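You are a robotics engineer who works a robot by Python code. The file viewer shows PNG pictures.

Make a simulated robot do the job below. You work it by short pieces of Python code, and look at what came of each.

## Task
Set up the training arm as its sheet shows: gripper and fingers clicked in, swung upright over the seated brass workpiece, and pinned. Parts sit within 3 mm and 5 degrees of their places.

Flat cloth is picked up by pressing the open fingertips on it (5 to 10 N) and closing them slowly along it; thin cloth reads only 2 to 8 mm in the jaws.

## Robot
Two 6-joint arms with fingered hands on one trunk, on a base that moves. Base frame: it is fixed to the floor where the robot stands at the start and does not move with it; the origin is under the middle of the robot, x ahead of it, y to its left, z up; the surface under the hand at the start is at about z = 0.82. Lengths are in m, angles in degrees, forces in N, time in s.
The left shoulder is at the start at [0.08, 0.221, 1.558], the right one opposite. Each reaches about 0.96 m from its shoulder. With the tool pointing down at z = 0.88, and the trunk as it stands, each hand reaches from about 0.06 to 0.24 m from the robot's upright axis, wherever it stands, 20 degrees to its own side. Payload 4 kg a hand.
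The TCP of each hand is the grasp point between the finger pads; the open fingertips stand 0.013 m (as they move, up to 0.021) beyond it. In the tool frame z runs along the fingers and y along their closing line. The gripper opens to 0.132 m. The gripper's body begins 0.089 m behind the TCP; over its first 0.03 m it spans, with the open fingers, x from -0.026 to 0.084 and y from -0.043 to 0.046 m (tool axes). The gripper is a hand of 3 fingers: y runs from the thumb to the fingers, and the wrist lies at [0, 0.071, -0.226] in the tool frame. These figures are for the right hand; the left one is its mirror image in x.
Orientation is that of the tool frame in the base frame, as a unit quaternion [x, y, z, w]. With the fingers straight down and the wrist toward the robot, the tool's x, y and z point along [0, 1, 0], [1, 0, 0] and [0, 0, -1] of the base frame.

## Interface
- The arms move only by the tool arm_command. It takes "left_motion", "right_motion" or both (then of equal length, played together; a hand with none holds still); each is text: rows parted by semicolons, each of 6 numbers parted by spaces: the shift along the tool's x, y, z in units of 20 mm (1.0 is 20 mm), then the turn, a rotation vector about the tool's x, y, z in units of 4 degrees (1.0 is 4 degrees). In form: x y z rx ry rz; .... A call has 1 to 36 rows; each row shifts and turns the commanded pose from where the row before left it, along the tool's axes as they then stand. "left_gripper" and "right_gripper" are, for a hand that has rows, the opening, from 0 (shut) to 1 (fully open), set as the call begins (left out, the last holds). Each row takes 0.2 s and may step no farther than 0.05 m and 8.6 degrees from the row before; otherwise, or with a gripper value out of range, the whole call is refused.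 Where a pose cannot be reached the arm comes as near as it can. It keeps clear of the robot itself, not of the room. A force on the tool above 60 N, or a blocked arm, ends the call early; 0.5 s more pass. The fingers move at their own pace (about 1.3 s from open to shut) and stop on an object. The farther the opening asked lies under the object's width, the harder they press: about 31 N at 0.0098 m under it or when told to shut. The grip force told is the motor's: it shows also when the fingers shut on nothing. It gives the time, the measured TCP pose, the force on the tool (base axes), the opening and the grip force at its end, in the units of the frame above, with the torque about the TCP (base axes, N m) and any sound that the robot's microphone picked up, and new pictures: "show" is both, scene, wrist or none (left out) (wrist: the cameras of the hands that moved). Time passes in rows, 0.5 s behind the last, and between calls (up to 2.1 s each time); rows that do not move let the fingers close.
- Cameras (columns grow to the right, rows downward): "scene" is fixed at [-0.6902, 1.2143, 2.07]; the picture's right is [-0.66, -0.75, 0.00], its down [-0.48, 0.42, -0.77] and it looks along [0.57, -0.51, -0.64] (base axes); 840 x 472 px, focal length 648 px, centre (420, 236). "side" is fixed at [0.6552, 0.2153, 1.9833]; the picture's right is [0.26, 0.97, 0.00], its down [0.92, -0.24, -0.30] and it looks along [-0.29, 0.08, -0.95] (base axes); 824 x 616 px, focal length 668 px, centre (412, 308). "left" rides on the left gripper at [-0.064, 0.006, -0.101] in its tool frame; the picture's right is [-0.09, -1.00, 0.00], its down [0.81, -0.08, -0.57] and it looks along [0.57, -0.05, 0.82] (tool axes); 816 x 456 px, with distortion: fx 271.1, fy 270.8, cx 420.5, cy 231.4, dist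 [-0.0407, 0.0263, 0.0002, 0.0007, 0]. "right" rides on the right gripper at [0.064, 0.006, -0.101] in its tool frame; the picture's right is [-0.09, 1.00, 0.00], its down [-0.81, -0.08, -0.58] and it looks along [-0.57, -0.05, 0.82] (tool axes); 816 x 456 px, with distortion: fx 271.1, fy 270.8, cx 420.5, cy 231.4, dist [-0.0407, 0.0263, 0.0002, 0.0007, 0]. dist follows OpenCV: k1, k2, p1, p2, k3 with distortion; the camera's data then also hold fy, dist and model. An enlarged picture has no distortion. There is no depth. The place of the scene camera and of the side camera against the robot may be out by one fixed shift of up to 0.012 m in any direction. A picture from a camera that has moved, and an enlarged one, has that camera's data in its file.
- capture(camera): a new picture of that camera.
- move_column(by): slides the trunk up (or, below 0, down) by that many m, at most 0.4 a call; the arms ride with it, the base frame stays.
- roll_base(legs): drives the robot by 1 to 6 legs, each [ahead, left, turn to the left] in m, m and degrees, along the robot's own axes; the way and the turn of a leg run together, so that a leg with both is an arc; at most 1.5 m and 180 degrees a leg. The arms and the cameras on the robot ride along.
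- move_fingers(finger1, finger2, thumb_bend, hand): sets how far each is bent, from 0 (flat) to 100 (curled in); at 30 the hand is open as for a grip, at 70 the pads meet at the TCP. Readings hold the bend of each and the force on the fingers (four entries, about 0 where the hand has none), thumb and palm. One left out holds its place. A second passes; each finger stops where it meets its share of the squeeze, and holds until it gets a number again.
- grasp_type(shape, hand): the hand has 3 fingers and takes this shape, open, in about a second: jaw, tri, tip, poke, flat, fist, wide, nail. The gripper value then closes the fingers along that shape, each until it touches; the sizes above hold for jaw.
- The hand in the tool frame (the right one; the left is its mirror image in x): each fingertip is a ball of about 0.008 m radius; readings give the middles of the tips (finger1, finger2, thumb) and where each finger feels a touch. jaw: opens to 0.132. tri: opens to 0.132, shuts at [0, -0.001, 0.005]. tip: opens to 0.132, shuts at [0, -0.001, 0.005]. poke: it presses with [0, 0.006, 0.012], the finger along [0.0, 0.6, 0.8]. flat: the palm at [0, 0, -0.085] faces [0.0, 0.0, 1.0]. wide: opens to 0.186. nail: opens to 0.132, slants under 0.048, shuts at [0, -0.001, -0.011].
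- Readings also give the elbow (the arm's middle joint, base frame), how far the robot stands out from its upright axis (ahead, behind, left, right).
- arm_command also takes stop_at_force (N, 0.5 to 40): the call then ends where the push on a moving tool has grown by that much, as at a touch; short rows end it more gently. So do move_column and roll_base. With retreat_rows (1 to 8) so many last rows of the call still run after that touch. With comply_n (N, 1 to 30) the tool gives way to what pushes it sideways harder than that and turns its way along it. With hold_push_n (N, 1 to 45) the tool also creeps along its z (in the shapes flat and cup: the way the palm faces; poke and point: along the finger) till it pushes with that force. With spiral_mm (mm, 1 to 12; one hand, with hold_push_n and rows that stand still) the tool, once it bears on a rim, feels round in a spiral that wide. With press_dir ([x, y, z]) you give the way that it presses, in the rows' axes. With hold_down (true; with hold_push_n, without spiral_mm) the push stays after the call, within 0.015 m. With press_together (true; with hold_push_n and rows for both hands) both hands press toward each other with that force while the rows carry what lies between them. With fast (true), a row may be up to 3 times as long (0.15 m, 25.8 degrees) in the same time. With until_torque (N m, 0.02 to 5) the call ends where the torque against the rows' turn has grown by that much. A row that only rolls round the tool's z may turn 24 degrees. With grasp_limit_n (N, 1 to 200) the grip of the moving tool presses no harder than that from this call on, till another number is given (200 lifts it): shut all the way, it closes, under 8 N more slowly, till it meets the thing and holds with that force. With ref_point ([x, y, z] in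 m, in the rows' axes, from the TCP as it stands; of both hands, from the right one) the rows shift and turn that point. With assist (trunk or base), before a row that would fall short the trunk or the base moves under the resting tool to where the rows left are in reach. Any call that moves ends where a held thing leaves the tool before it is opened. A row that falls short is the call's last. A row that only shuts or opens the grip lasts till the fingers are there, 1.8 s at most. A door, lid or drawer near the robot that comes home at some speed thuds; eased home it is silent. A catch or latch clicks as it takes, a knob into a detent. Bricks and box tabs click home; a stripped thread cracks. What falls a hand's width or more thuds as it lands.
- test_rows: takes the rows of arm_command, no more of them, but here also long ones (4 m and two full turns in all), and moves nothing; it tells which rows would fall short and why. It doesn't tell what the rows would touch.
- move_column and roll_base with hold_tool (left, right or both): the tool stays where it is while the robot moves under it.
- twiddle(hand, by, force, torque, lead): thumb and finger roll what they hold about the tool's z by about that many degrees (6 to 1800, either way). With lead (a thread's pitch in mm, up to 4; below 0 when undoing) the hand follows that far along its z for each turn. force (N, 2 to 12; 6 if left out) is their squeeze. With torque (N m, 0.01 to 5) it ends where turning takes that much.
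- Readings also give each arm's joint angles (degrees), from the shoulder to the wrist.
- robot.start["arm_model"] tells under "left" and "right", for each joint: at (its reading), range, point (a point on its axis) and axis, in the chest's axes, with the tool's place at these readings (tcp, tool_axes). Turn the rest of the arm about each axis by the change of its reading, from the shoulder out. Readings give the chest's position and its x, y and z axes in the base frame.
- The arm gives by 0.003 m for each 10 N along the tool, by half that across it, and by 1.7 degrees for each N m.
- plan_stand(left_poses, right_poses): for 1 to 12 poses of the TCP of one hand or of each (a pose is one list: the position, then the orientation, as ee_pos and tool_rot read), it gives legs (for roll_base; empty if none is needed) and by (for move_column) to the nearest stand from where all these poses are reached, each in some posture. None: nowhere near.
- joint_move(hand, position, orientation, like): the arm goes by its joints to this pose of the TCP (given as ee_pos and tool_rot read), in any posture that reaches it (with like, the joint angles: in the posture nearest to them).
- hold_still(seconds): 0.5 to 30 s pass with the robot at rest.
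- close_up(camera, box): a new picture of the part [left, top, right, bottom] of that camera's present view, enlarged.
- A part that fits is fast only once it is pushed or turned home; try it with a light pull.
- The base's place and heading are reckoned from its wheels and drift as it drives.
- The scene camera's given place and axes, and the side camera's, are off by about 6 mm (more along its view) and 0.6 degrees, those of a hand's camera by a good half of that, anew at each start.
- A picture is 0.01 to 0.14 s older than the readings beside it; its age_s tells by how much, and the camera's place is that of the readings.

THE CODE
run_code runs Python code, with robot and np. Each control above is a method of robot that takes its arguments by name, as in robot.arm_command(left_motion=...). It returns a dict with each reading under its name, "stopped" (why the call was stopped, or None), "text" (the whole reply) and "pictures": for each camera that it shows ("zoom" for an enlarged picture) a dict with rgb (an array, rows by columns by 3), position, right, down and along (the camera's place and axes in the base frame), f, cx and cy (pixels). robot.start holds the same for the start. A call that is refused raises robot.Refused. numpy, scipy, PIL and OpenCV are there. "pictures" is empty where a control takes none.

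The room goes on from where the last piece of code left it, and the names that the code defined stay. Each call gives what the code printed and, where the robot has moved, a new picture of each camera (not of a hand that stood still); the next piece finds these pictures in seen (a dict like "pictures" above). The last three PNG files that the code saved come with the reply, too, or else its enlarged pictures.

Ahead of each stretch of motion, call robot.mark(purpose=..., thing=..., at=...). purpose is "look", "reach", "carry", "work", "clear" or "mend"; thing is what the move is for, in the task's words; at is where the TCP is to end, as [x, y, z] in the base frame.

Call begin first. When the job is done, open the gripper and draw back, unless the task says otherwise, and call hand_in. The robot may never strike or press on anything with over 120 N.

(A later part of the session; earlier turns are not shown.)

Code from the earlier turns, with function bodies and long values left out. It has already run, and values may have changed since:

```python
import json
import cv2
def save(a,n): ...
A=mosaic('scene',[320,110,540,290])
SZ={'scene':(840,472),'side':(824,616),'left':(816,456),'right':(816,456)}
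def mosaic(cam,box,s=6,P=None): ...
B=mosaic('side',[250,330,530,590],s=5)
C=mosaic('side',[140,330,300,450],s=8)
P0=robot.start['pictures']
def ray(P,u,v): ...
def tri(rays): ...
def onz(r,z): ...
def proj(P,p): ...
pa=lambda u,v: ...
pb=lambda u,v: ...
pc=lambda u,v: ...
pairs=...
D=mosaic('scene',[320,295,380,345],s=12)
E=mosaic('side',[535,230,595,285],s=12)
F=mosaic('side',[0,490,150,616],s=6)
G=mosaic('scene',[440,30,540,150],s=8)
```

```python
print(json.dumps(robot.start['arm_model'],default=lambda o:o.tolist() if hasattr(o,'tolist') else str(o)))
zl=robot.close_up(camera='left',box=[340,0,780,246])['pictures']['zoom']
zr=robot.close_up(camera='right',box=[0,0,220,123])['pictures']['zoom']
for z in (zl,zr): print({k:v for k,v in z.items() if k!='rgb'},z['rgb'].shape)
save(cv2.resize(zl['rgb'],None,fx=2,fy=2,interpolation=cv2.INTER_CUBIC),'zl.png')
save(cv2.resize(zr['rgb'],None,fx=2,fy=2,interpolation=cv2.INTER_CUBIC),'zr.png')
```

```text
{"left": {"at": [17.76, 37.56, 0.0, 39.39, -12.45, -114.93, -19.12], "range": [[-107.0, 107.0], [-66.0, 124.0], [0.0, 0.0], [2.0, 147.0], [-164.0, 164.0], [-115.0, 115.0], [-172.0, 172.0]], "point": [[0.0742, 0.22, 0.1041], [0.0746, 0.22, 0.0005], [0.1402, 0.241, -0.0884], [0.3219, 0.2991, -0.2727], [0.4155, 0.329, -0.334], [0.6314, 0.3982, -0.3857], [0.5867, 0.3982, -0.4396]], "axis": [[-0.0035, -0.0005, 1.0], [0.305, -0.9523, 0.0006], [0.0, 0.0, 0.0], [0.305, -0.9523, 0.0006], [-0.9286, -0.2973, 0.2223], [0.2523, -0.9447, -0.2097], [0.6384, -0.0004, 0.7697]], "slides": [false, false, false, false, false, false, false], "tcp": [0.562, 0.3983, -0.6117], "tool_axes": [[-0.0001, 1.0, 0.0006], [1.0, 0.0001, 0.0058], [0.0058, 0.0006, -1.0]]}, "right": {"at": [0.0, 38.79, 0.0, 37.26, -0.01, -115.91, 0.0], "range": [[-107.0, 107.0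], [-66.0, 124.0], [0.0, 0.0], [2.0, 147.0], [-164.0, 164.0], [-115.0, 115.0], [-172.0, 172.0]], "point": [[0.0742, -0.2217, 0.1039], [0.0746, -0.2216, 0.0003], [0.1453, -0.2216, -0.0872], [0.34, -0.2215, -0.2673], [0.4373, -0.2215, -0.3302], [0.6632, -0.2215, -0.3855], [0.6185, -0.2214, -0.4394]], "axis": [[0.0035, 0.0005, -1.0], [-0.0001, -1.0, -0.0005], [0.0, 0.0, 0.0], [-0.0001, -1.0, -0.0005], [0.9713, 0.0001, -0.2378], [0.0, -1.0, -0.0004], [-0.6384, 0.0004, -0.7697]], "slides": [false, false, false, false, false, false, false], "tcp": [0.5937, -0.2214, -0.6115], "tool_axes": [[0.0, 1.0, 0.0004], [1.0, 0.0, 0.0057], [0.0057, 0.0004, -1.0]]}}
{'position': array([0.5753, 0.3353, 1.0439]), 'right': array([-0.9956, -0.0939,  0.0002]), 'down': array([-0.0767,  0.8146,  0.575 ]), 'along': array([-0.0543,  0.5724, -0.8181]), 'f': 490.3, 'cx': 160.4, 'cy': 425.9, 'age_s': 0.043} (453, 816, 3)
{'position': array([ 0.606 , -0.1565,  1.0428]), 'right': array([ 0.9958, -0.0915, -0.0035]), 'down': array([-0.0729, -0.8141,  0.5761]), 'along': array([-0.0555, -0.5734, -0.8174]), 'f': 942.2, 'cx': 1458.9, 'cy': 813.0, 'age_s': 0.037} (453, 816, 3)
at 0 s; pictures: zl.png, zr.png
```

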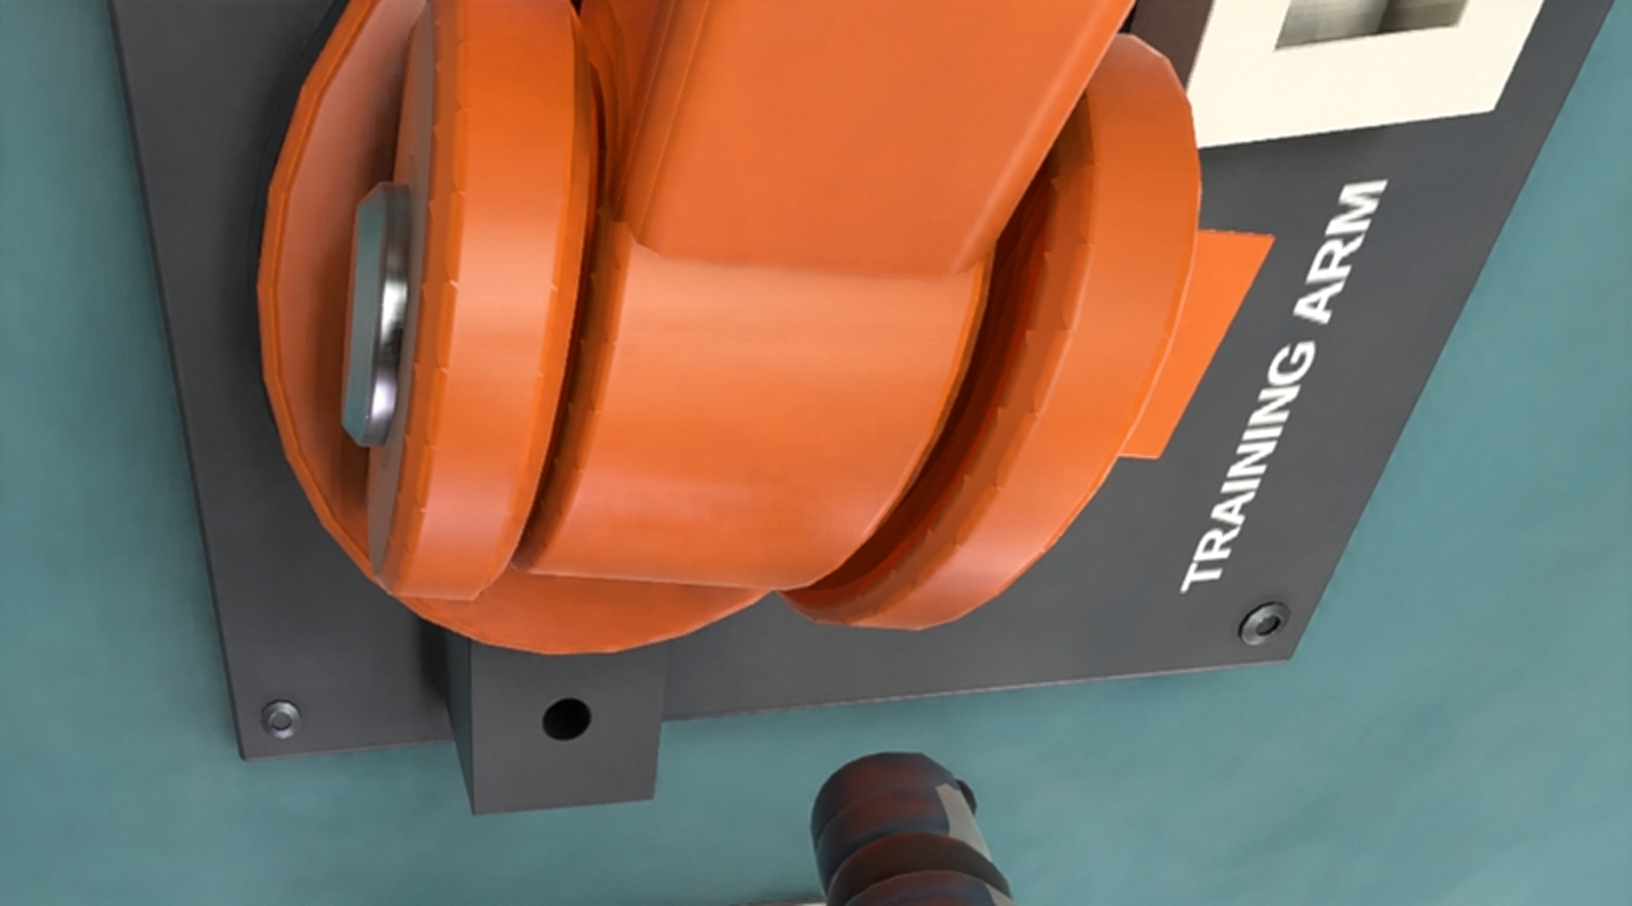

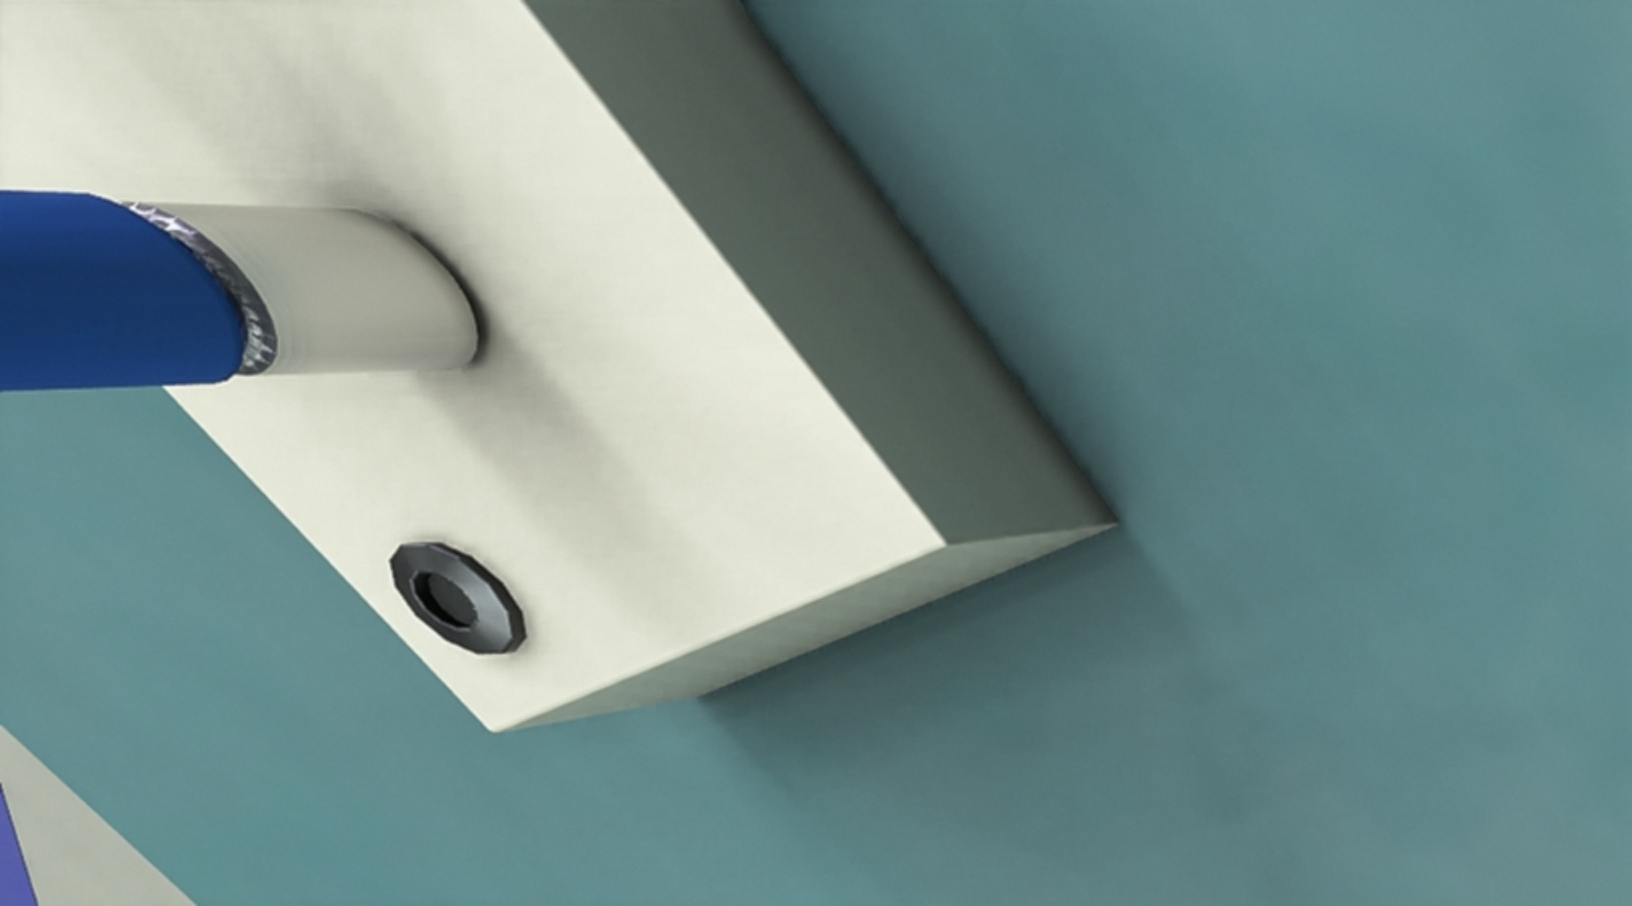

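```python
from scipy.spatial.transform import Rotation as Rot
st=robot.start
def pose(r,h): return np.array(r[h+'_ee_pos']),Rot.from_quat(r[h+'_tool_rot']).as_matrix()
def tipsw(r,h):
    p,R=pose(r,h);return np.array(r[h+'_fingertips'])@R.T+p
def zoom(cam,box):
    z=robot.close_up(camera=cam,box=[int(b) for b in box])['pictures']['zoom'];return z
def zoomat(cam,p,w,P=None):
    P=P or robot.capture(camera=cam)['pictures'][cam]
    W,H=SZ[cam];c=projd(P,p);h=w*H/W
    l=int(np.clip(c[0]-w/2,0,W-w));t=int(np.clip(c[1]-h/2,0,H-h))
    return zoom(cam,[l,t,l+w,t+int(h)])
def projd(P,p):
    q=np.asarray(p)-P['position'];z=q@P['along'];x=q@P['right']/z;y=q@P['down']/z
    if 'dist' in P:
        k1,k2,p1,p2,k3=P['dist'];r2=x*x+y*y;s=1+k1*r2+k2*r2*r2
        x,y=x*s+2*p1*x*y+p2*(r2+2*x*x),y*s+p1*(r2+2*y*y)+2*p2*x*y
    return np.array([x*P['f']+P['cx'],y*P.get('fy',P['f'])+P['cy']])
def circ(img,P,p,r,col=(255,255,0)):
    d=p-P['position'];L=np.linalg.norm(d);d=d/L
    a=np.cross(d,[0,0,1.]);a/=np.linalg.norm(a);b=np.cross(d,a)
    pts=np.array([proj(P,p+r*(np.cos(t)*a+np.sin(t)*b)) for t in np.linspace(0,2*np.pi,40)])
    cv2.polylines(img,[np.int32((pts-.5)*16)],True,col,1,cv2.LINE_AA,4)
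    c=proj(P,p);cv2.drawMarker(img,(int(c[0]),int(c[1])),col,cv2.MARKER_CROSS,8)
ZT={}
tiles=[]
for h in ('left','right'):
    T=tipsw(st,h);row=[]
    for i in (0,2):
        z=zoomat(h,T[i],150,P0[h]);ZT[h,i]=z;im=z['rgb'].copy()
        for t in T: circ(im,z,t,.008)
        row.append(im[:450]);print(h,i,proj(z,T[i]),[proj(z,t) for t in T])
    tiles.append(np.hstack(row))
save(np.vstack(tiles),'t.png')
tiles=[]
for cam,h,i in (('scene','left',2),('scene','left',0),('scene','right',2),('scene','right',0),('side','right',2),('side','left',0)):
    T=tipsw(st,h);z=zoomat(cam,T[i],70,P0[cam]);ZT[cam,h,i]=z;im=z['rgb'].copy()
    for t in T: circ(im,z,t,.008)
    print(cam,h,i,im.shape,[proj(z,t) for t in T])
    o=np.zeros((616,840,3),np.uint8);o[:im.shape[0],:im.shape[1]]=im;tiles.append(o)
save(np.vstack([np.hstack(tiles[0:2])[:472],np.hstack(tiles[2:4])[:472],np.hstack(tiles[4:6])]),'u.png')
```

```text
left 0 [412.1387 231.0906] [array([412.1387, 231.0906]), array([484.243 , 490.5056]), array([2170.3772,  509.6096])]
left 2 [408.2166 229.3952] [array([-1358.5796,   -50.4793]), array([-1286.1243,   210.1983]), array([408.2166, 229.3952])]
right 0 [411.014  231.3944] [array([411.014 , 231.3944]), array([360.2546, 471.4089]), array([-1358.3415,   498.3357])]
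right 2 [412.4623 233.8029] [array([2173.2476,  -31.8455]), array([2122.7341,  207.0065]), array([412.4623, 233.8029])]
scene left 2 (472, 840, 3) [array([100.3742, -50.7689]), array([ 17.9162, -11.9142]), array([429.2947, 247.6185])]
scene left 0 (472, 840, 3) [array([424.3742, 249.2311]), array([341.9162, 288.0858]), array([753.2947, 547.6185])]
scene right 2 (472, 840, 3) [array([12.605 , 54.9976]), array([64.2944, 26.4606]), array([420.0487, 241.0167])]
scene right 0 (472, 840, 3) [array([420.605 , 246.9976]), array([472.2944, 218.4606]), array([828.0487, 433.0167])]
side right 2 (616, 824, 3) [array([ 668.0452, 1522.9819]), array([ 482.6466, 1591.859 ]), array([420.0379, 320.0631])]
side left 0 (616, 824, 3) [array([417.2897, 316.3179]), array([598.6239, 266.9039]), array([ 168.1341, -809.8339])]
at 0 s; pictures: t.png, u.png
```

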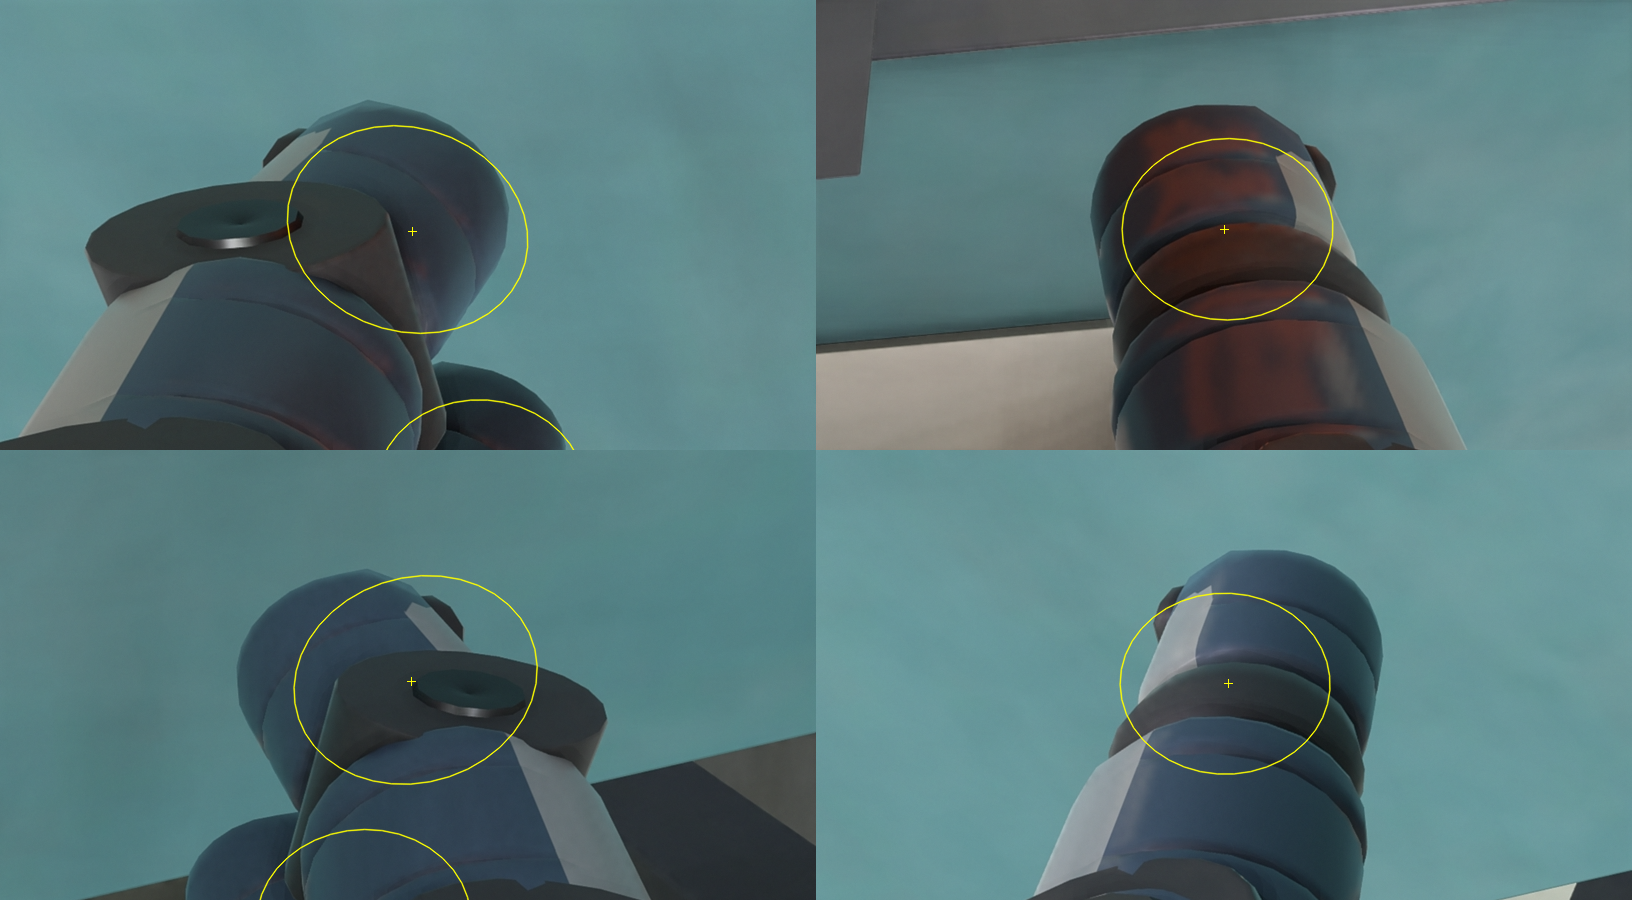

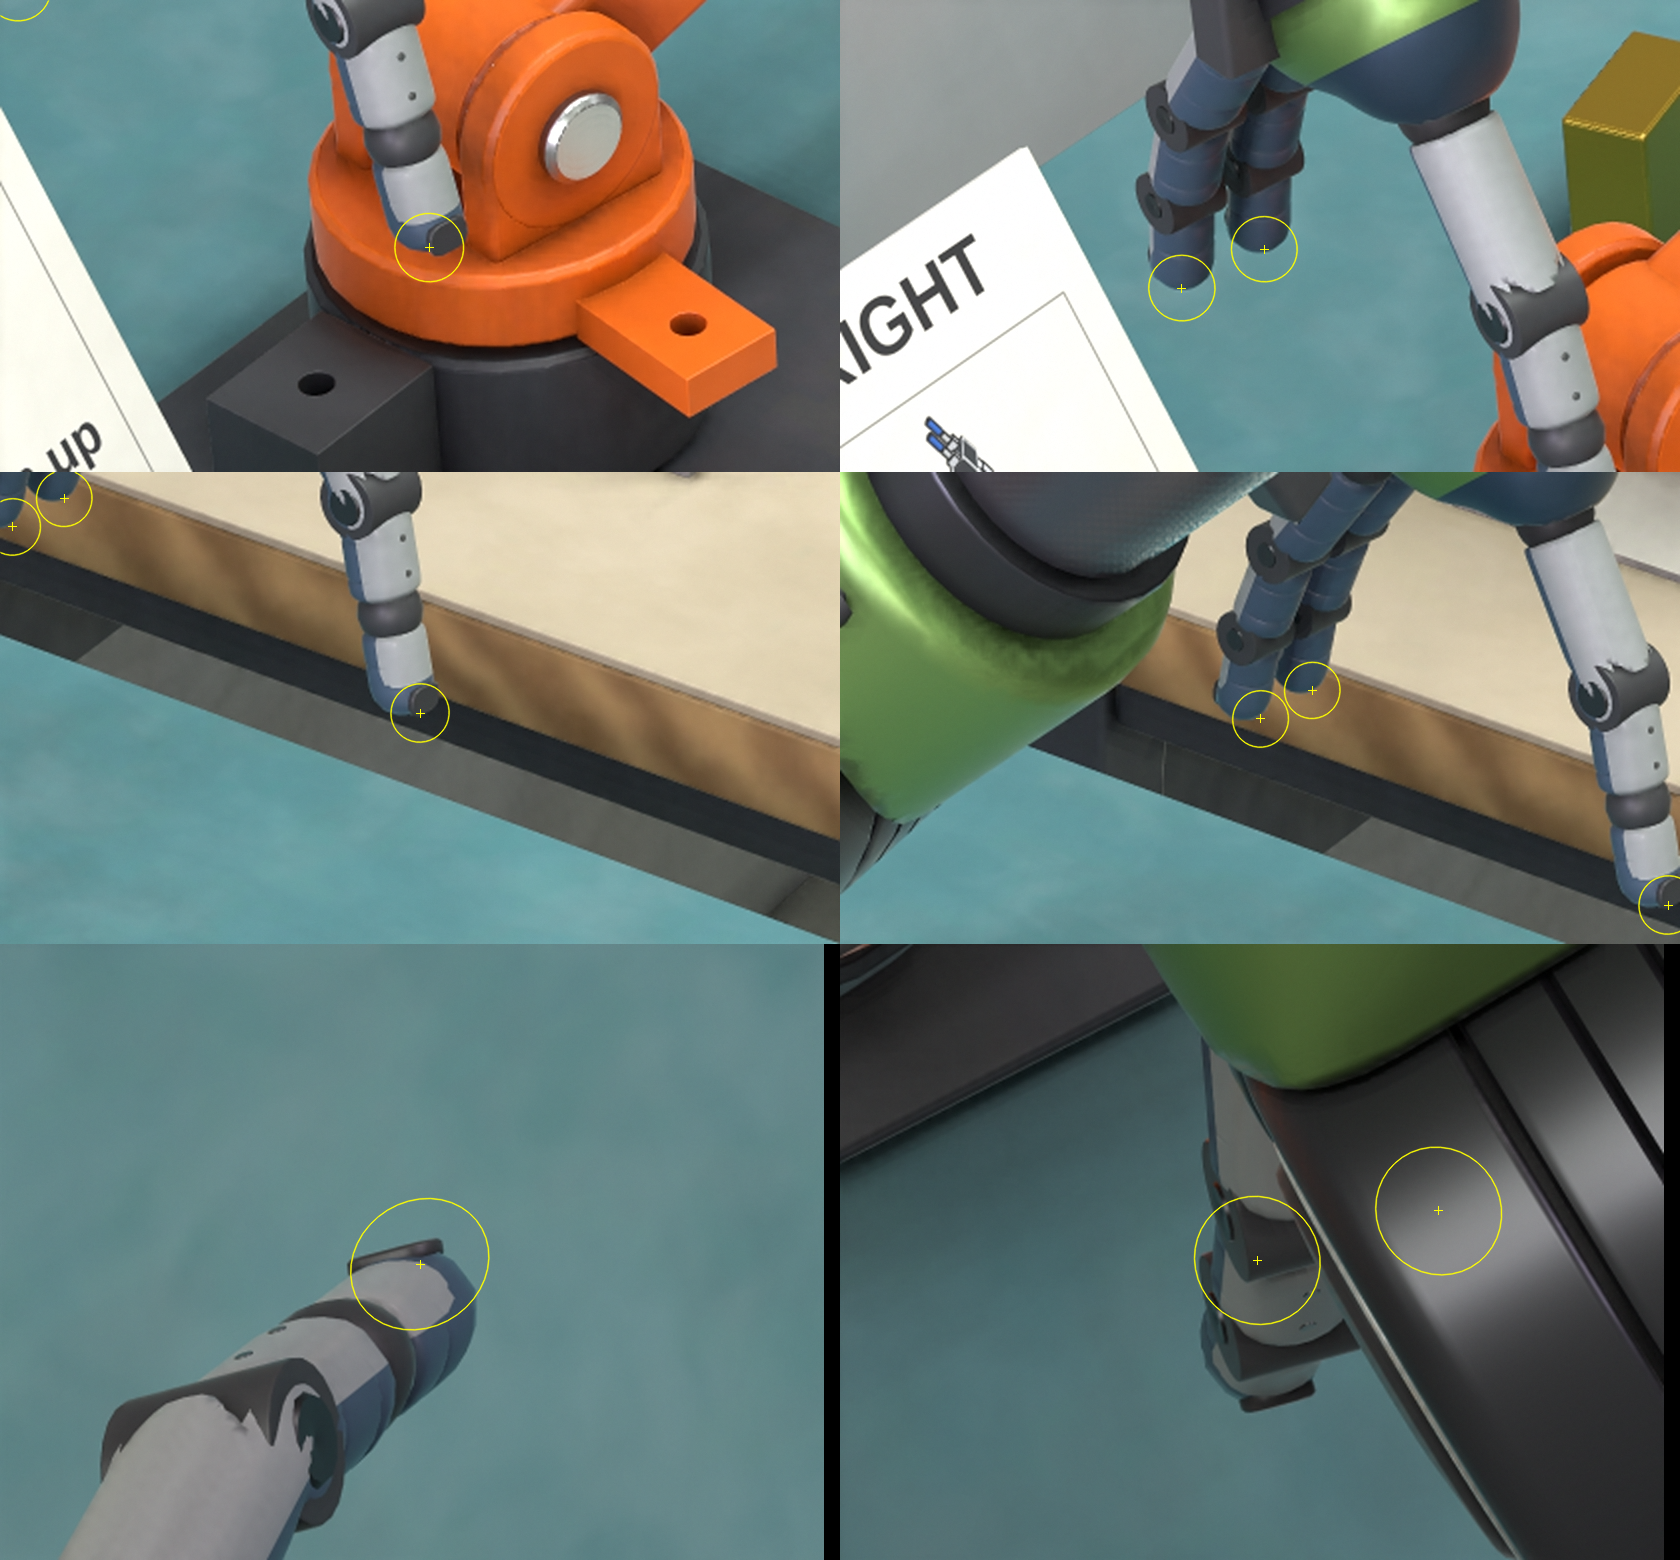

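```python
from scipy.optimize import least_squares
OBS=[]   # (cam,P,u,v,name,sigma in m at the point)
KN={}    # known points name->(xyz,sigma)
def strip(P): return {k:v for k,v in P.items() if k!='rgb'}
def ob(cam,P,uv,name,s=0.0004): OBS.append((cam,strip(P),float(uv[0]),float(uv[1]),name,s))
for k,(a,b) in pairs.items():
    s=0.0008 if k.startswith(('brass','f1','f2')) else 0.0004
    ob('scene',P0['scene'],a,k,s);ob('side',P0['side'],b,k,s)
pd_=lambda u,v:(320+u/12,295+v/12); pe=lambda u,v:(535+u/12,230+(v-600)/12)
for k,a,b in (('pinb+x+y',(154,261),(595,984)),('pinb-x+y',(331,366),(428,711)),('pinb-x-y',(486,224),(144,845)),('pintop',(311,156),(406,848)),('pinscrew+',(206,250),(526,958)),('pinscrew-',(433,225),(216,862))):
    ob('scene',P0['scene'],pd_(*a),k);ob('side',P0['side'],pe(*b),k)
ob('side',P0['side'],pe(309,1120),'pinb+x-y')
ob('side',P0['side'],pe(98,942),'pinb-x-y_b');ob('scene',P0['scene'],pd_(496,347),'pinb-x-y_b')
# left hand camera
for k,uv in (('nest-x+y',(1494,109)),('nin-x+y',(1459,26)),('nin+x+y',(1274,49)),('lug-x-y',(1274,236)),('lug-x+y',(1159,458)),('screw-x+y',(1266,623)),('screw+x+y',(281,720)),('lockhole',(567,719)),('lock+x+y',(474,814)),('lock-x+y',(654,798))):
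    ob('left',zl,np.array(uv)/2,k)
for k,uv in (('tray+x-y',(946,545)),('tray-x-y',(494,732)),('tscrew-y',(444,597)),('tray+x-y_b',(1119,523)),('tray-x-y_b',(700,697))):
    ob('right',zr,np.array(uv)/2,k)
ob('scene',P0['scene'],pa(416,970),'screw-x+y');ob('scene',P0['scene'],pa(1222,511),'tray-x-y_b');ob('side',P0['side'],pc(205,870),'tray+x-y_b')
ob('side',P0['side'],pc(1152,422),'tray+x+y_b');ob('scene',P0['scene'],pa(908,669),'tray+x+y_b')
ob('side',P0['side'],pb(941,787),'screw+x-y')
zs=ZT['scene','left',2]
for k,uv in (('lockhole',(316,384)),('lock+x+y',(207,400)),('lock-x+y',(318,455))): ob('scene',zs,uv,k)
NOM={'right':np.array([[.012,.0742,.005],[-.012,.0742,.005],[0,-.0747,.0043]])};NOM['left']=NOM['right']*[-1,1,1]
for h in ('left','right'):
    p,R=pose(st,h)
    for i in range(3): KN[f'tip0{h}{i}']=(p+R@NOM[h][i],0.0004)
ob('left',ZT['left',0],(390,209),'tip0left0',.0007);ob('left',ZT['left',2],(381,199),'tip0left2',.0007)
ob('right',ZT['right',0],(356,228),'tip0right0',.0007);ob('right',ZT['right',2],(462,194),'tip0right2',.0007)
ob('scene',ZT['scene','left',2],(428,219),'tip0left2',.001);ob('scene',ZT['scene','left',0],(418,221),'tip0left0',.001);ob('scene',ZT['scene','left',0],(340,257),'tip0left1',.001)
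ob('scene',ZT['scene','right',2],(402,214),'tip0right2',.001);ob('scene',ZT['scene','right',0],(402,219),'tip0right0',.001);ob('scene',ZT['scene','right',0],(464,194),'tip0right1',.001)
ob('side',ZT['side','right',2],(410,378),'tip0right2',.001);ob('side',ZT['side','left',0],(420,398),'tip0left0',.001)
SAMEZ=[['nest+x-y','nest-x-y','nest-x+y','nest+x+y','nin+x-y','nin-x-y','nin-x+y','nin+x+y'],['lughole','lug-x-y','lug-x+y'],['screw-x-y','screw-x+y','screw+x+y','screw+x-y'],
 ['brass-x+y','brass+x+y','brass+x-y','brass-x-y'],['ghole+y','ghole-y'],['f1top','f2top'],['tscrew+y','tscrew-y'],['tray-x+y','tray+x+y','tray+x-y','tray-x-y'],
 ['pinb+x+y','pinb-x+y','pinb-x-y','pinb+x-y'],['tray+x-y_b','tray-x-y_b','tray+x+y_b','pinb-x-y_b'],['lockhole','lock+x+y','lock-x+y']]
SAMEXY=[('tray+x-y','tray+x-y_b'),('tray-x-y','tray-x-y_b'),('tray+x+y','tray+x+y_b'),('pinb-x-y','pinb-x-y_b')]
CAMS=['scene','side','left','right'];CC={c:np.zeros(6) for c in CAMS};PT={}
def corr(cam,P,c=None):
    c=CC[cam] if c is None else c
    A=np.array([P['right'],P['down'],P['along']]).T
    U,_,V=np.linalg.svd(A);A=U@V
    A2=A@Rot.from_rotvec(c[:3]).as_matrix()
    Q=dict(P);Q['position']=P['position']+A@c[3:];Q['right'],Q['down'],Q['along']=A2.T
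    return Q
def BA(verbose=True):
    names=sorted({o[4] for o in OBS});ix={n:i for i,n in enumerate(names)}
    X=[]
    for n in names:
        if n in PT: X.append(PT[n])
        elif n in KN: X.append(KN[n][0])
        else:
            rs=[ray(corr(o[0],o[1]),o[2],o[3]) for o in OBS if o[4]==n]
            X.append(tri(rs)[0] if len(rs)>1 else onz(rs[0],.85))
    x0=np.concatenate([np.concatenate([CC[c] for c in CAMS]),np.zeros(3),np.ravel(X)])
    ci=np.array([CAMS.index(o[0]) for o in OBS]);pi=np.array([ix[o[4]] for o in OBS]);sg=np.array([o[5] for o in OBS])
    As=[]
    for o in OBS:
        U,_,V=np.linalg.svd(np.array([o[1]['right'],o[1]['down'],o[1]['along']]).T);As.append(U@V)
    As=np.array(As);Os=np.array([o[1]['position'] for o in OBS]);dd=np.array([[(o[2]-o[1]['cx'])/o[1]['f'],(o[3]-o[1]['cy'])/o[1]['f'],1] for o in OBS]);dd/=np.linalg.norm(dd,axis=1)[:,None]
    Af={c:np.array([P0[c]['right'],P0[c]['down'],P0[c]['along']]).T for c in ('scene','side')}
    def f(x,raw=False):
        C=x[:24].reshape(4,6);sh=x[24:27];Xp=x[27:].reshape(-1,3)
        Rc=Rot.from_rotvec(C[:,:3]).as_matrix()
        q=np.einsum('nji,nj->ni',As,Xp[pi]-Os)-C[ci,3:]
        d=np.einsum('nij,nj->ni',Rc[ci],dd)
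        e=q-d*np.sum(q*d,1)[:,None]
        if raw: return e
        r=[(e/sg[:,None]).ravel()]
        for j,c in enumerate(CAMS):
            if j<2: r+=[C[j,:3]/np.radians(.45),(C[j,3:]-Af[c].T@sh)/np.array([.004,.004,.008])]
            else: r+=[C[j,:3]/np.radians(.35),C[j,3:]/np.array([.003,.003,.005])]
        r.append(sh/.006)
        for n,(p,s) in KN.items():
            if n in ix: r.append((Xp[ix[n]]-p)/s)
        for g in SAMEZ:
            zz=Xp[[ix[n] for n in g if n in ix],2]
            if len(zz)>1: r.append((zz-zz.mean())/.0002)
        for a,b in SAMEXY:
            if a in ix and b in ix: r.append((Xp[ix[a],:2]-Xp[ix[b],:2])/.0002)
        return np.concatenate(r)
    s=least_squares(f,x0,loss='soft_l1',f_scale=2,x_scale=.001)
    x=s.x
    for j,c in enumerate(CAMS): CC[c]=x[6*j:6*j+6]
    for n in names: PT[n]=x[27+3*ix[n]:30+3*ix[n]]
    if verbose:
        for c in CAMS: print(c,np.degrees(CC[c][:3]).round(2),(CC[c][3:]*1000).round(1))
        e=np.linalg.norm(f(x,True),axis=1);print('rms',np.sqrt((e**2).mean()))
        for i in np.argsort(-e)[:6]: print('  ',OBS[i][0],OBS[i][4],round(e[i]*1000,2))
BA()
for n in sorted(PT): print(n,PT[n])
```

```text
scene [-0.18  0.02  0.08] [  1.6   2.5 -11.8]
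side [ 0.18  0.03 -0.22] [-1.1 -4.6  4.5]
left [ 0.03  0.17 -0.07] [ 1.2  2.2 -1.3]
right [-0.07 -0.19 -0.62] [ 0.5  2.  -8.9]
rms 0.00044069401718351854
   scene nest-x-y 2.06
   scene lug-x-y 1.19
   scene tip0left2 1.02
   side tip0right2 0.92
   scene nest+x-y 0.92
   scene tray-x-y_b 0.89
brass+x+y [0.7051 0.2514 0.8692]
brass+x-y [0.7253 0.2122 0.8692]
brass-x+y [0.6846 0.2403 0.8692]
brass-x-y [0.7048 0.2011 0.8692]
f1top [ 0.3657 -0.0788  0.8927]
f2top [ 0.3766 -0.1326  0.8927]
ghole+y [0.3425 0.0337 0.9039]
ghole-y [ 0.3545 -0.0251  0.9039]
lock+x+y [0.5325 0.44   0.8804]
lock-x+y [0.4978 0.4327 0.8805]
lockhole [0.5193 0.4171 0.8805]
lug-x+y [0.4471 0.3596 0.8944]
lug-x-y [0.4475 0.332  0.894 ]
lughole [0.4632 0.3464 0.8942]
nest+x+y [0.4373 0.3205 0.8503]
nest+x-y [0.4511 0.2519 0.8502]
nest-x+y [0.3878 0.3111 0.8503]
nest-x-y [0.4013 0.2431 0.8501]
nin+x+y [0.428  0.3071 0.8504]
nin+x-y [0.4364 0.2622 0.8503]
nin-x+y [0.4013 0.3021 0.8503]
nin-x-y [0.4097 0.2573 0.8502]
pinb+x+y [0.2962 0.6317 0.8594]
pinb+x-y [0.3061 0.583  0.8595]
pinb-x+y [0.2474 0.6217 0.8594]
pinb-x-y [0.2577 0.573  0.8595]
pinb-x-y_b [0.2577 0.573  0.8214]
pinscrew+ [0.2901 0.6224 0.861 ]
pinscrew- [0.2636 0.5822 0.8612]
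pintop [0.2771 0.6021 0.8857]
screw+x+y [0.5725 0.4465 0.8343]
screw+x-y [0.6075 0.2735 0.8343]
screw-x+y [0.3513 0.4006 0.8343]
screw-x-y [0.386  0.2283 0.8343]
tip0left0 [0.6425 0.3876 0.9376]
tip0left1 [0.6424 0.4116 0.9376]
tip0left2 [0.4934 0.3994 0.9383]
tip0right0 [ 0.6738 -0.2091  0.9373]
tip0right1 [ 0.6737 -0.233   0.9372]
tip0right2 [ 0.5248 -0.2208  0.9383]
tray+x+y [0.3674 0.0589 0.8435]
tray+x+y_b [0.3673 0.0588 0.8216]
tray+x-y [ 0.4113 -0.1565  0.8434]
tray+x-y_b [ 0.4113 -0.1565  0.8215]
tray-x+y [0.3094 0.0471 0.8435]
tray-x-y [ 0.353  -0.1683  0.8434]
tray-x-y_b [ 0.3529 -0.1684  0.8214]
tscrew+y [0.36   0.0476 0.8448]
tscrew-y [ 0.3606 -0.1565  0.8448]
at 0 s; pictures: none, as the robot has not moved
```

```python
AM=robot.start['arm_model']
CH_p=np.array(st['chest position']);CH_R=np.array(st['chest axes']).T
print(CH_R)
JI=[0,1,3,4,5,6]
def rotm(a,t):
    K=np.array([[0,-a[2],a[1]],[a[2],0,-a[0]],[-a[1],a[0],0]]);return np.eye(3)+np.sin(t)*K+(1-np.cos(t))*K@K
MD={}
for h in AM:
    m=AM[h];ax=np.array(m['axis'],float)[JI];ax/=np.linalg.norm(ax,axis=1)[:,None]
    U,_,V=np.linalg.svd(np.array(m['tool_axes']).T)
    MD[h]=dict(at=np.array(m['at'])[JI],rg=np.array(m['range'])[JI],pt=np.array(m['point'])[JI],ax=ax,tcp=np.array(m['tcp']),R=U@V)
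def fk(h,q,dz=0,full=False):
    m=MD[h];R=CH_R.copy();t=CH_p+[0,0,dz];pts=[];axs=[]
    for i in range(6):
        pts.append(R@m['pt'][i]+t);axs.append(R@m['ax'][i])
        Ri=rotm(m['ax'][i],np.radians(q[i]-m['at'][i]))
        t=t+R@(m['pt'][i]-Ri@m['pt'][i]);R=R@Ri
    if full: return R@m['tcp']+t,R@m['R'],np.array(pts),np.array(axs)
    return R@m['tcp']+t,R@m['R']
def ik(h,p,R,q0,dz=0,n=60,lim=True):
    q=np.array(q0,float);rg=MD[h]['rg']
    for it in range(n):
        pp,RR,pts,axs=fk(h,q,dz,True)
        e=np.r_[p-pp,.3*Rot.from_matrix(R@RR.T).as_rotvec()]
        if np.linalg.norm(e)<2e-5: break
        J=np.vstack([np.cross(axs,pp-pts).T,.3*axs.T])
        dq=np.degrees(J.T@np.linalg.solve(J@J.T+1e-5*np.eye(6),e));dq*=min(1,20/np.abs(dq).max())
        q=q+dq
        if lim: q=np.clip(q,rg[:,0],rg[:,1])
    return q,np.linalg.norm(e)
def Rdown(psi,tx=0,ty=0):
    c,s=np.cos(np.radians(psi)),np.sin(np.radians(psi))
    R=np.array([[-s,c,0],[c,s,0],[0,0,-1.]]).T
    return R@Rot.from_euler('yx',[ty,tx],degrees=True).as_matrix()
def allik(h,p,R,dz=0):
    out=[]
    for q4 in (-120,-40,40,120):
        for q5 in (-70,70):
            for q6 in (-120,0,120):
                q,e=ik(h,p,R,[0,30,60,q4,q5,q6],dz,n=40)
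                if e<1e-3 and not any(np.abs(q-o).max()<2 for o in out): out.append(q)
    return out
for h in AM: print(h,fk(h,MD[h]['at'])[0],st[h+'_ee_pos'])
T=dict(brass=([.705,.226,.857],[28,208]),over=([.53,.26,1.06],[20,200]),nest=([.419,.282,.868],[11,191]),grip=([.3485,.004,.875],[11.5,191.5]),wrist=([.58,.07,1.17],[91,-89]),wristhi=([.58,.07,1.27],[0,45,90,135,180,-135,-90,-45]),
 f1=([.366,-.079,.88],[0,45,90,135,180,-135,-90,-45]),pin=([.277,.602,.875],[0,45,90,135,180,-135,-90,-45]),lock=([.519,.417,.915],[0,45,90,135,180,-135,-90,-45]))
for k,(p,ps) in T.items():
    for h in ('left','right'):
        for psi in ps:
            s=allik(h,np.array(p),Rdown(psi))
            print(k,h,psi,[list(np.round(q).astype(int).tolist()) for q in s])
```

```text
[[ 1.      0.      0.0035]
 [ 0.      1.      0.0005]
 [-0.0035 -0.0005  1.    ]]
left [0.5646 0.3992 0.9451] [0.5682, 0.3996, 0.9427]
right [ 0.5963 -0.2205  0.9455] [0.5996, -0.221, 0.9424]
brass left 28 []
brass left 208 []
brass right 28 []
brass right 208 []
over left 20 []
over left 200 [[2, 3, 110, -12, -75, -163]]
over right 20 []
over right 200 [[-50, 36, 61, -21, -63, -146], [-50, 36, 61, 159, 63, 34]]
nest left 11 []
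nest left 191 []
nest right 11 []
nest right 191 []
grip left 11.5 [[-31, 4, 78, 28, -111, 46], [-31, 4, 78, -152, 111, -134]]
grip left 191.5 [[-49, -10, 92, -38, -66, -108], [-49, -10, 92, 142, 66, 72]]
grip right 11.5 []
grip right 191.5 [[-46, -12, 95, -28, -51, -133], [-46, -12, 95, 152, 51, 47]]
wrist left 91 [[-9, 26, 97, 42, -109, 120], [-9, 26, 97, -138, 109, -60]]
wrist left -89 []
wrist right 91 []
wrist right -89 [[-24, 32, 87, 37, -99, 125], [-24, 32, 87, -143, 99, -55]]
wristhi left 0 []
wristhi left 45 []
wristhi left 90 []
wristhi left 135 [[-13, 30, 112, -159, 105, -20], [-13, 30, 112, 21, -105, 160]]
wristhi left 180 [[-19, 29, 113, -13, -103, -168]]
wristhi left -135 [[-24, 33, 105, -41, -115, -137], [-24, 33, 105, 139, 115, 43]]
wristhi left -90 []
wristhi left -45 []
wristhi right 0 []
wristhi right 45 []
wristhi right 90 []
wristhi right 135 [[-37, 42, 88, -45, -115, -123], [-37, 42, 88, 135, 115, 57]]
wristhi right 180 [[-34, 36, 99, -21, -100, -157], [-34, 36, 99, 159, 100, 24]]
wristhi right -135 [[-28, 35, 101, 11, -97, 168]]
wristhi right -90 [[-24, 40, 93, 38, -109, 134], [-24, 40, 93, -142, 109, -46]]
wristhi right -45 []
f1 left 0 [[-40, 16, 63, 26, -110, 42], [-40, 16, 63, -154, 110, -138]]
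f1 left 45 [[-37, 7, 74, 40, -89, 78], [-37, 7, 74, -140, 89, -102]]
f1 left 90 [[-39, -1, 84, 35, -61, 117], [-39, -1, 84, -145, 61, -63]]
f1 left 135 []
f1 left 180 [[-54, 0, 84, -36, -62, -115], [-54, 0, 84, 144, 62, 65]]
f1 left -135 [[-56, 8, 74, -39, -90, -76], [-56, 8, 74, 141, 90, 104]]
f1 left -90 [[-52, 16, 63, -25, -110, -40], [-52, 16, 63, 155, 110, 140]]
f1 left -45 []
f1 right 0 []
f1 right 45 []
f1 right 90 [[-37, -3, 86, -33, -107, -57], [-37, -3, 86, 147, 107, 123]]
f1 right 135 [[-39, -10, 94, -40, -81, -90], [-39, -10, 94, 140, 81, 90]]
f1 right 180 [[-33, -17, 100, -27, -50, -135], [-33, -17, 99, 153, 50, 45]]
f1 right -135 [[-21, -18, 100, 21, -46, 146], [-21, -18, 100, -159, 46, -34]]
f1 right -90 [[-14, -12, 95, 40, -76, 96], [-14, -12, 95, -140, 76, -84]]
f1 right -45 [[-15, -4, 87, 35, -103, 62], [-15, -4, 87, -145, 103, -118]]
pin left 0 [[55, 16, 62, -32, -102, -55], [55, 16, 62, 148, 102, 125]]
pin left 45 [[60, 22, 53, -11, -114, -16]]
pin left 90 [[66, 21, 54, 16, -112, 25], [66, 21, 54, -164, 112, -155]]
pin left 135 [[71, 14, 65, 36, -97, 63], [71, 14, 65, -144, 97, -117]]
pin left 180 [[72, 5, 77, -140, 72, -81], [72, 5, 77, 40, -72, 99]]
pin left -135 [[66, -1, 84, 19, -46, 150], [66, -1, 84, -161, 46, -30]]
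pin left -90 [[57, -1, 83, -27, -50, -136], [57, -1, 83, 153, 50, 44]]
pin left -45 [[53, 7, 74, -41, -78, -90], [53, 7, 74, 139, 78, 90]]
pin right 0 []
pin right 45 []
pin right 90 []
pin right 135 []
pin right 180 []
pin right -135 []
pin right -90 []
pin right -45 []
lock left 0 [[21, 30, 47, -15, -114, -23]]
lock left 45 [[27, 31, 46, 13, -115, 20]]
lock left 90 [[31, 23, 58, 34, -102, 60], [31, 23, 58, -146, 102, -120]]
lock left 135 [[32, 13, 73, 40, -79, 97], [32, 13, 73, -140, 79, -83]]
lock left 180 [[28, 6, 82, -158, 54, -36], [28, 6, 82, 22, -54, 144]]
lock left -135 [[21, 6, 82, -20, -52, -148], [21, 6, 82, 160, 52, 32]]
lock left -90 [[16, 13, 74, -39, -77, -100], [16, 13, 74, 141, 77, 80]]
lock left -45 [[17, 22, 59, -35, -101, -63], [17, 22, 59, 145, 101, 117]]
lock right 0 []
lock right 45 []
lock right 90 []
lock right 135 []
lock right 180 []
lock right -135 []
lock right -90 []
lock right -45 []
at 0 s; pictures: none, as the robot has not moved
```

```python
SC=corr('scene',P0['scene']);SD=corr('side',P0['side'])
print('elbow cap',tri([ray(SC,*pa(641,273)),ray(SD,*pb(330,560))]))
print('shoulder cap',tri([ray(SC,*pa(299,614)),ray(SD,*pb(1087,358))]))
for z in (1.10,1.13,1.16,1.19):
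    c=[onz(ray(SD,*pb(*uv)),z) for uv in ((55,797),(181,753),(213,900),(87,941))]
    print(z,np.mean(c,0),[round(float(np.linalg.norm(c[i]-c[i-1])),4) for i in range(4)])
z1=zoom('side',[245,465,345,540]);z2=zoom('side',[395,530,465,582]);z3=zoom('scene',[330,170,400,209]);z4=zoom('scene',[455,180,525,232])
save(np.hstack([z1['rgb'][:610],z2['rgb'][:610]]),'a.png')
save(np.vstack([z3['rgb'],z4['rgb']]),'b.png')
```

```text
elbow cap (array([0.5111, 0.1139, 1.0187]), [0.0013966750635033619, 0.001396675063503548])
shoulder cap (array([0.4969, 0.3481, 0.9329]), [0.0005315691130301974, 0.0005315691130301598])
1.1 [0.5797 0.0583 1.1   ] [0.0365, 0.0333, 0.0374, 0.0327]
1.13 [0.5821 0.0637 1.13  ] [0.0353, 0.0321, 0.0361, 0.0315]
1.16 [0.5845 0.069  1.16  ] [0.034, 0.031, 0.0348, 0.0304]
1.19 [0.5868 0.0744 1.19  ] [0.0328, 0.0299, 0.0336, 0.0293]
at 0 s; pictures: a.png, b.png
```

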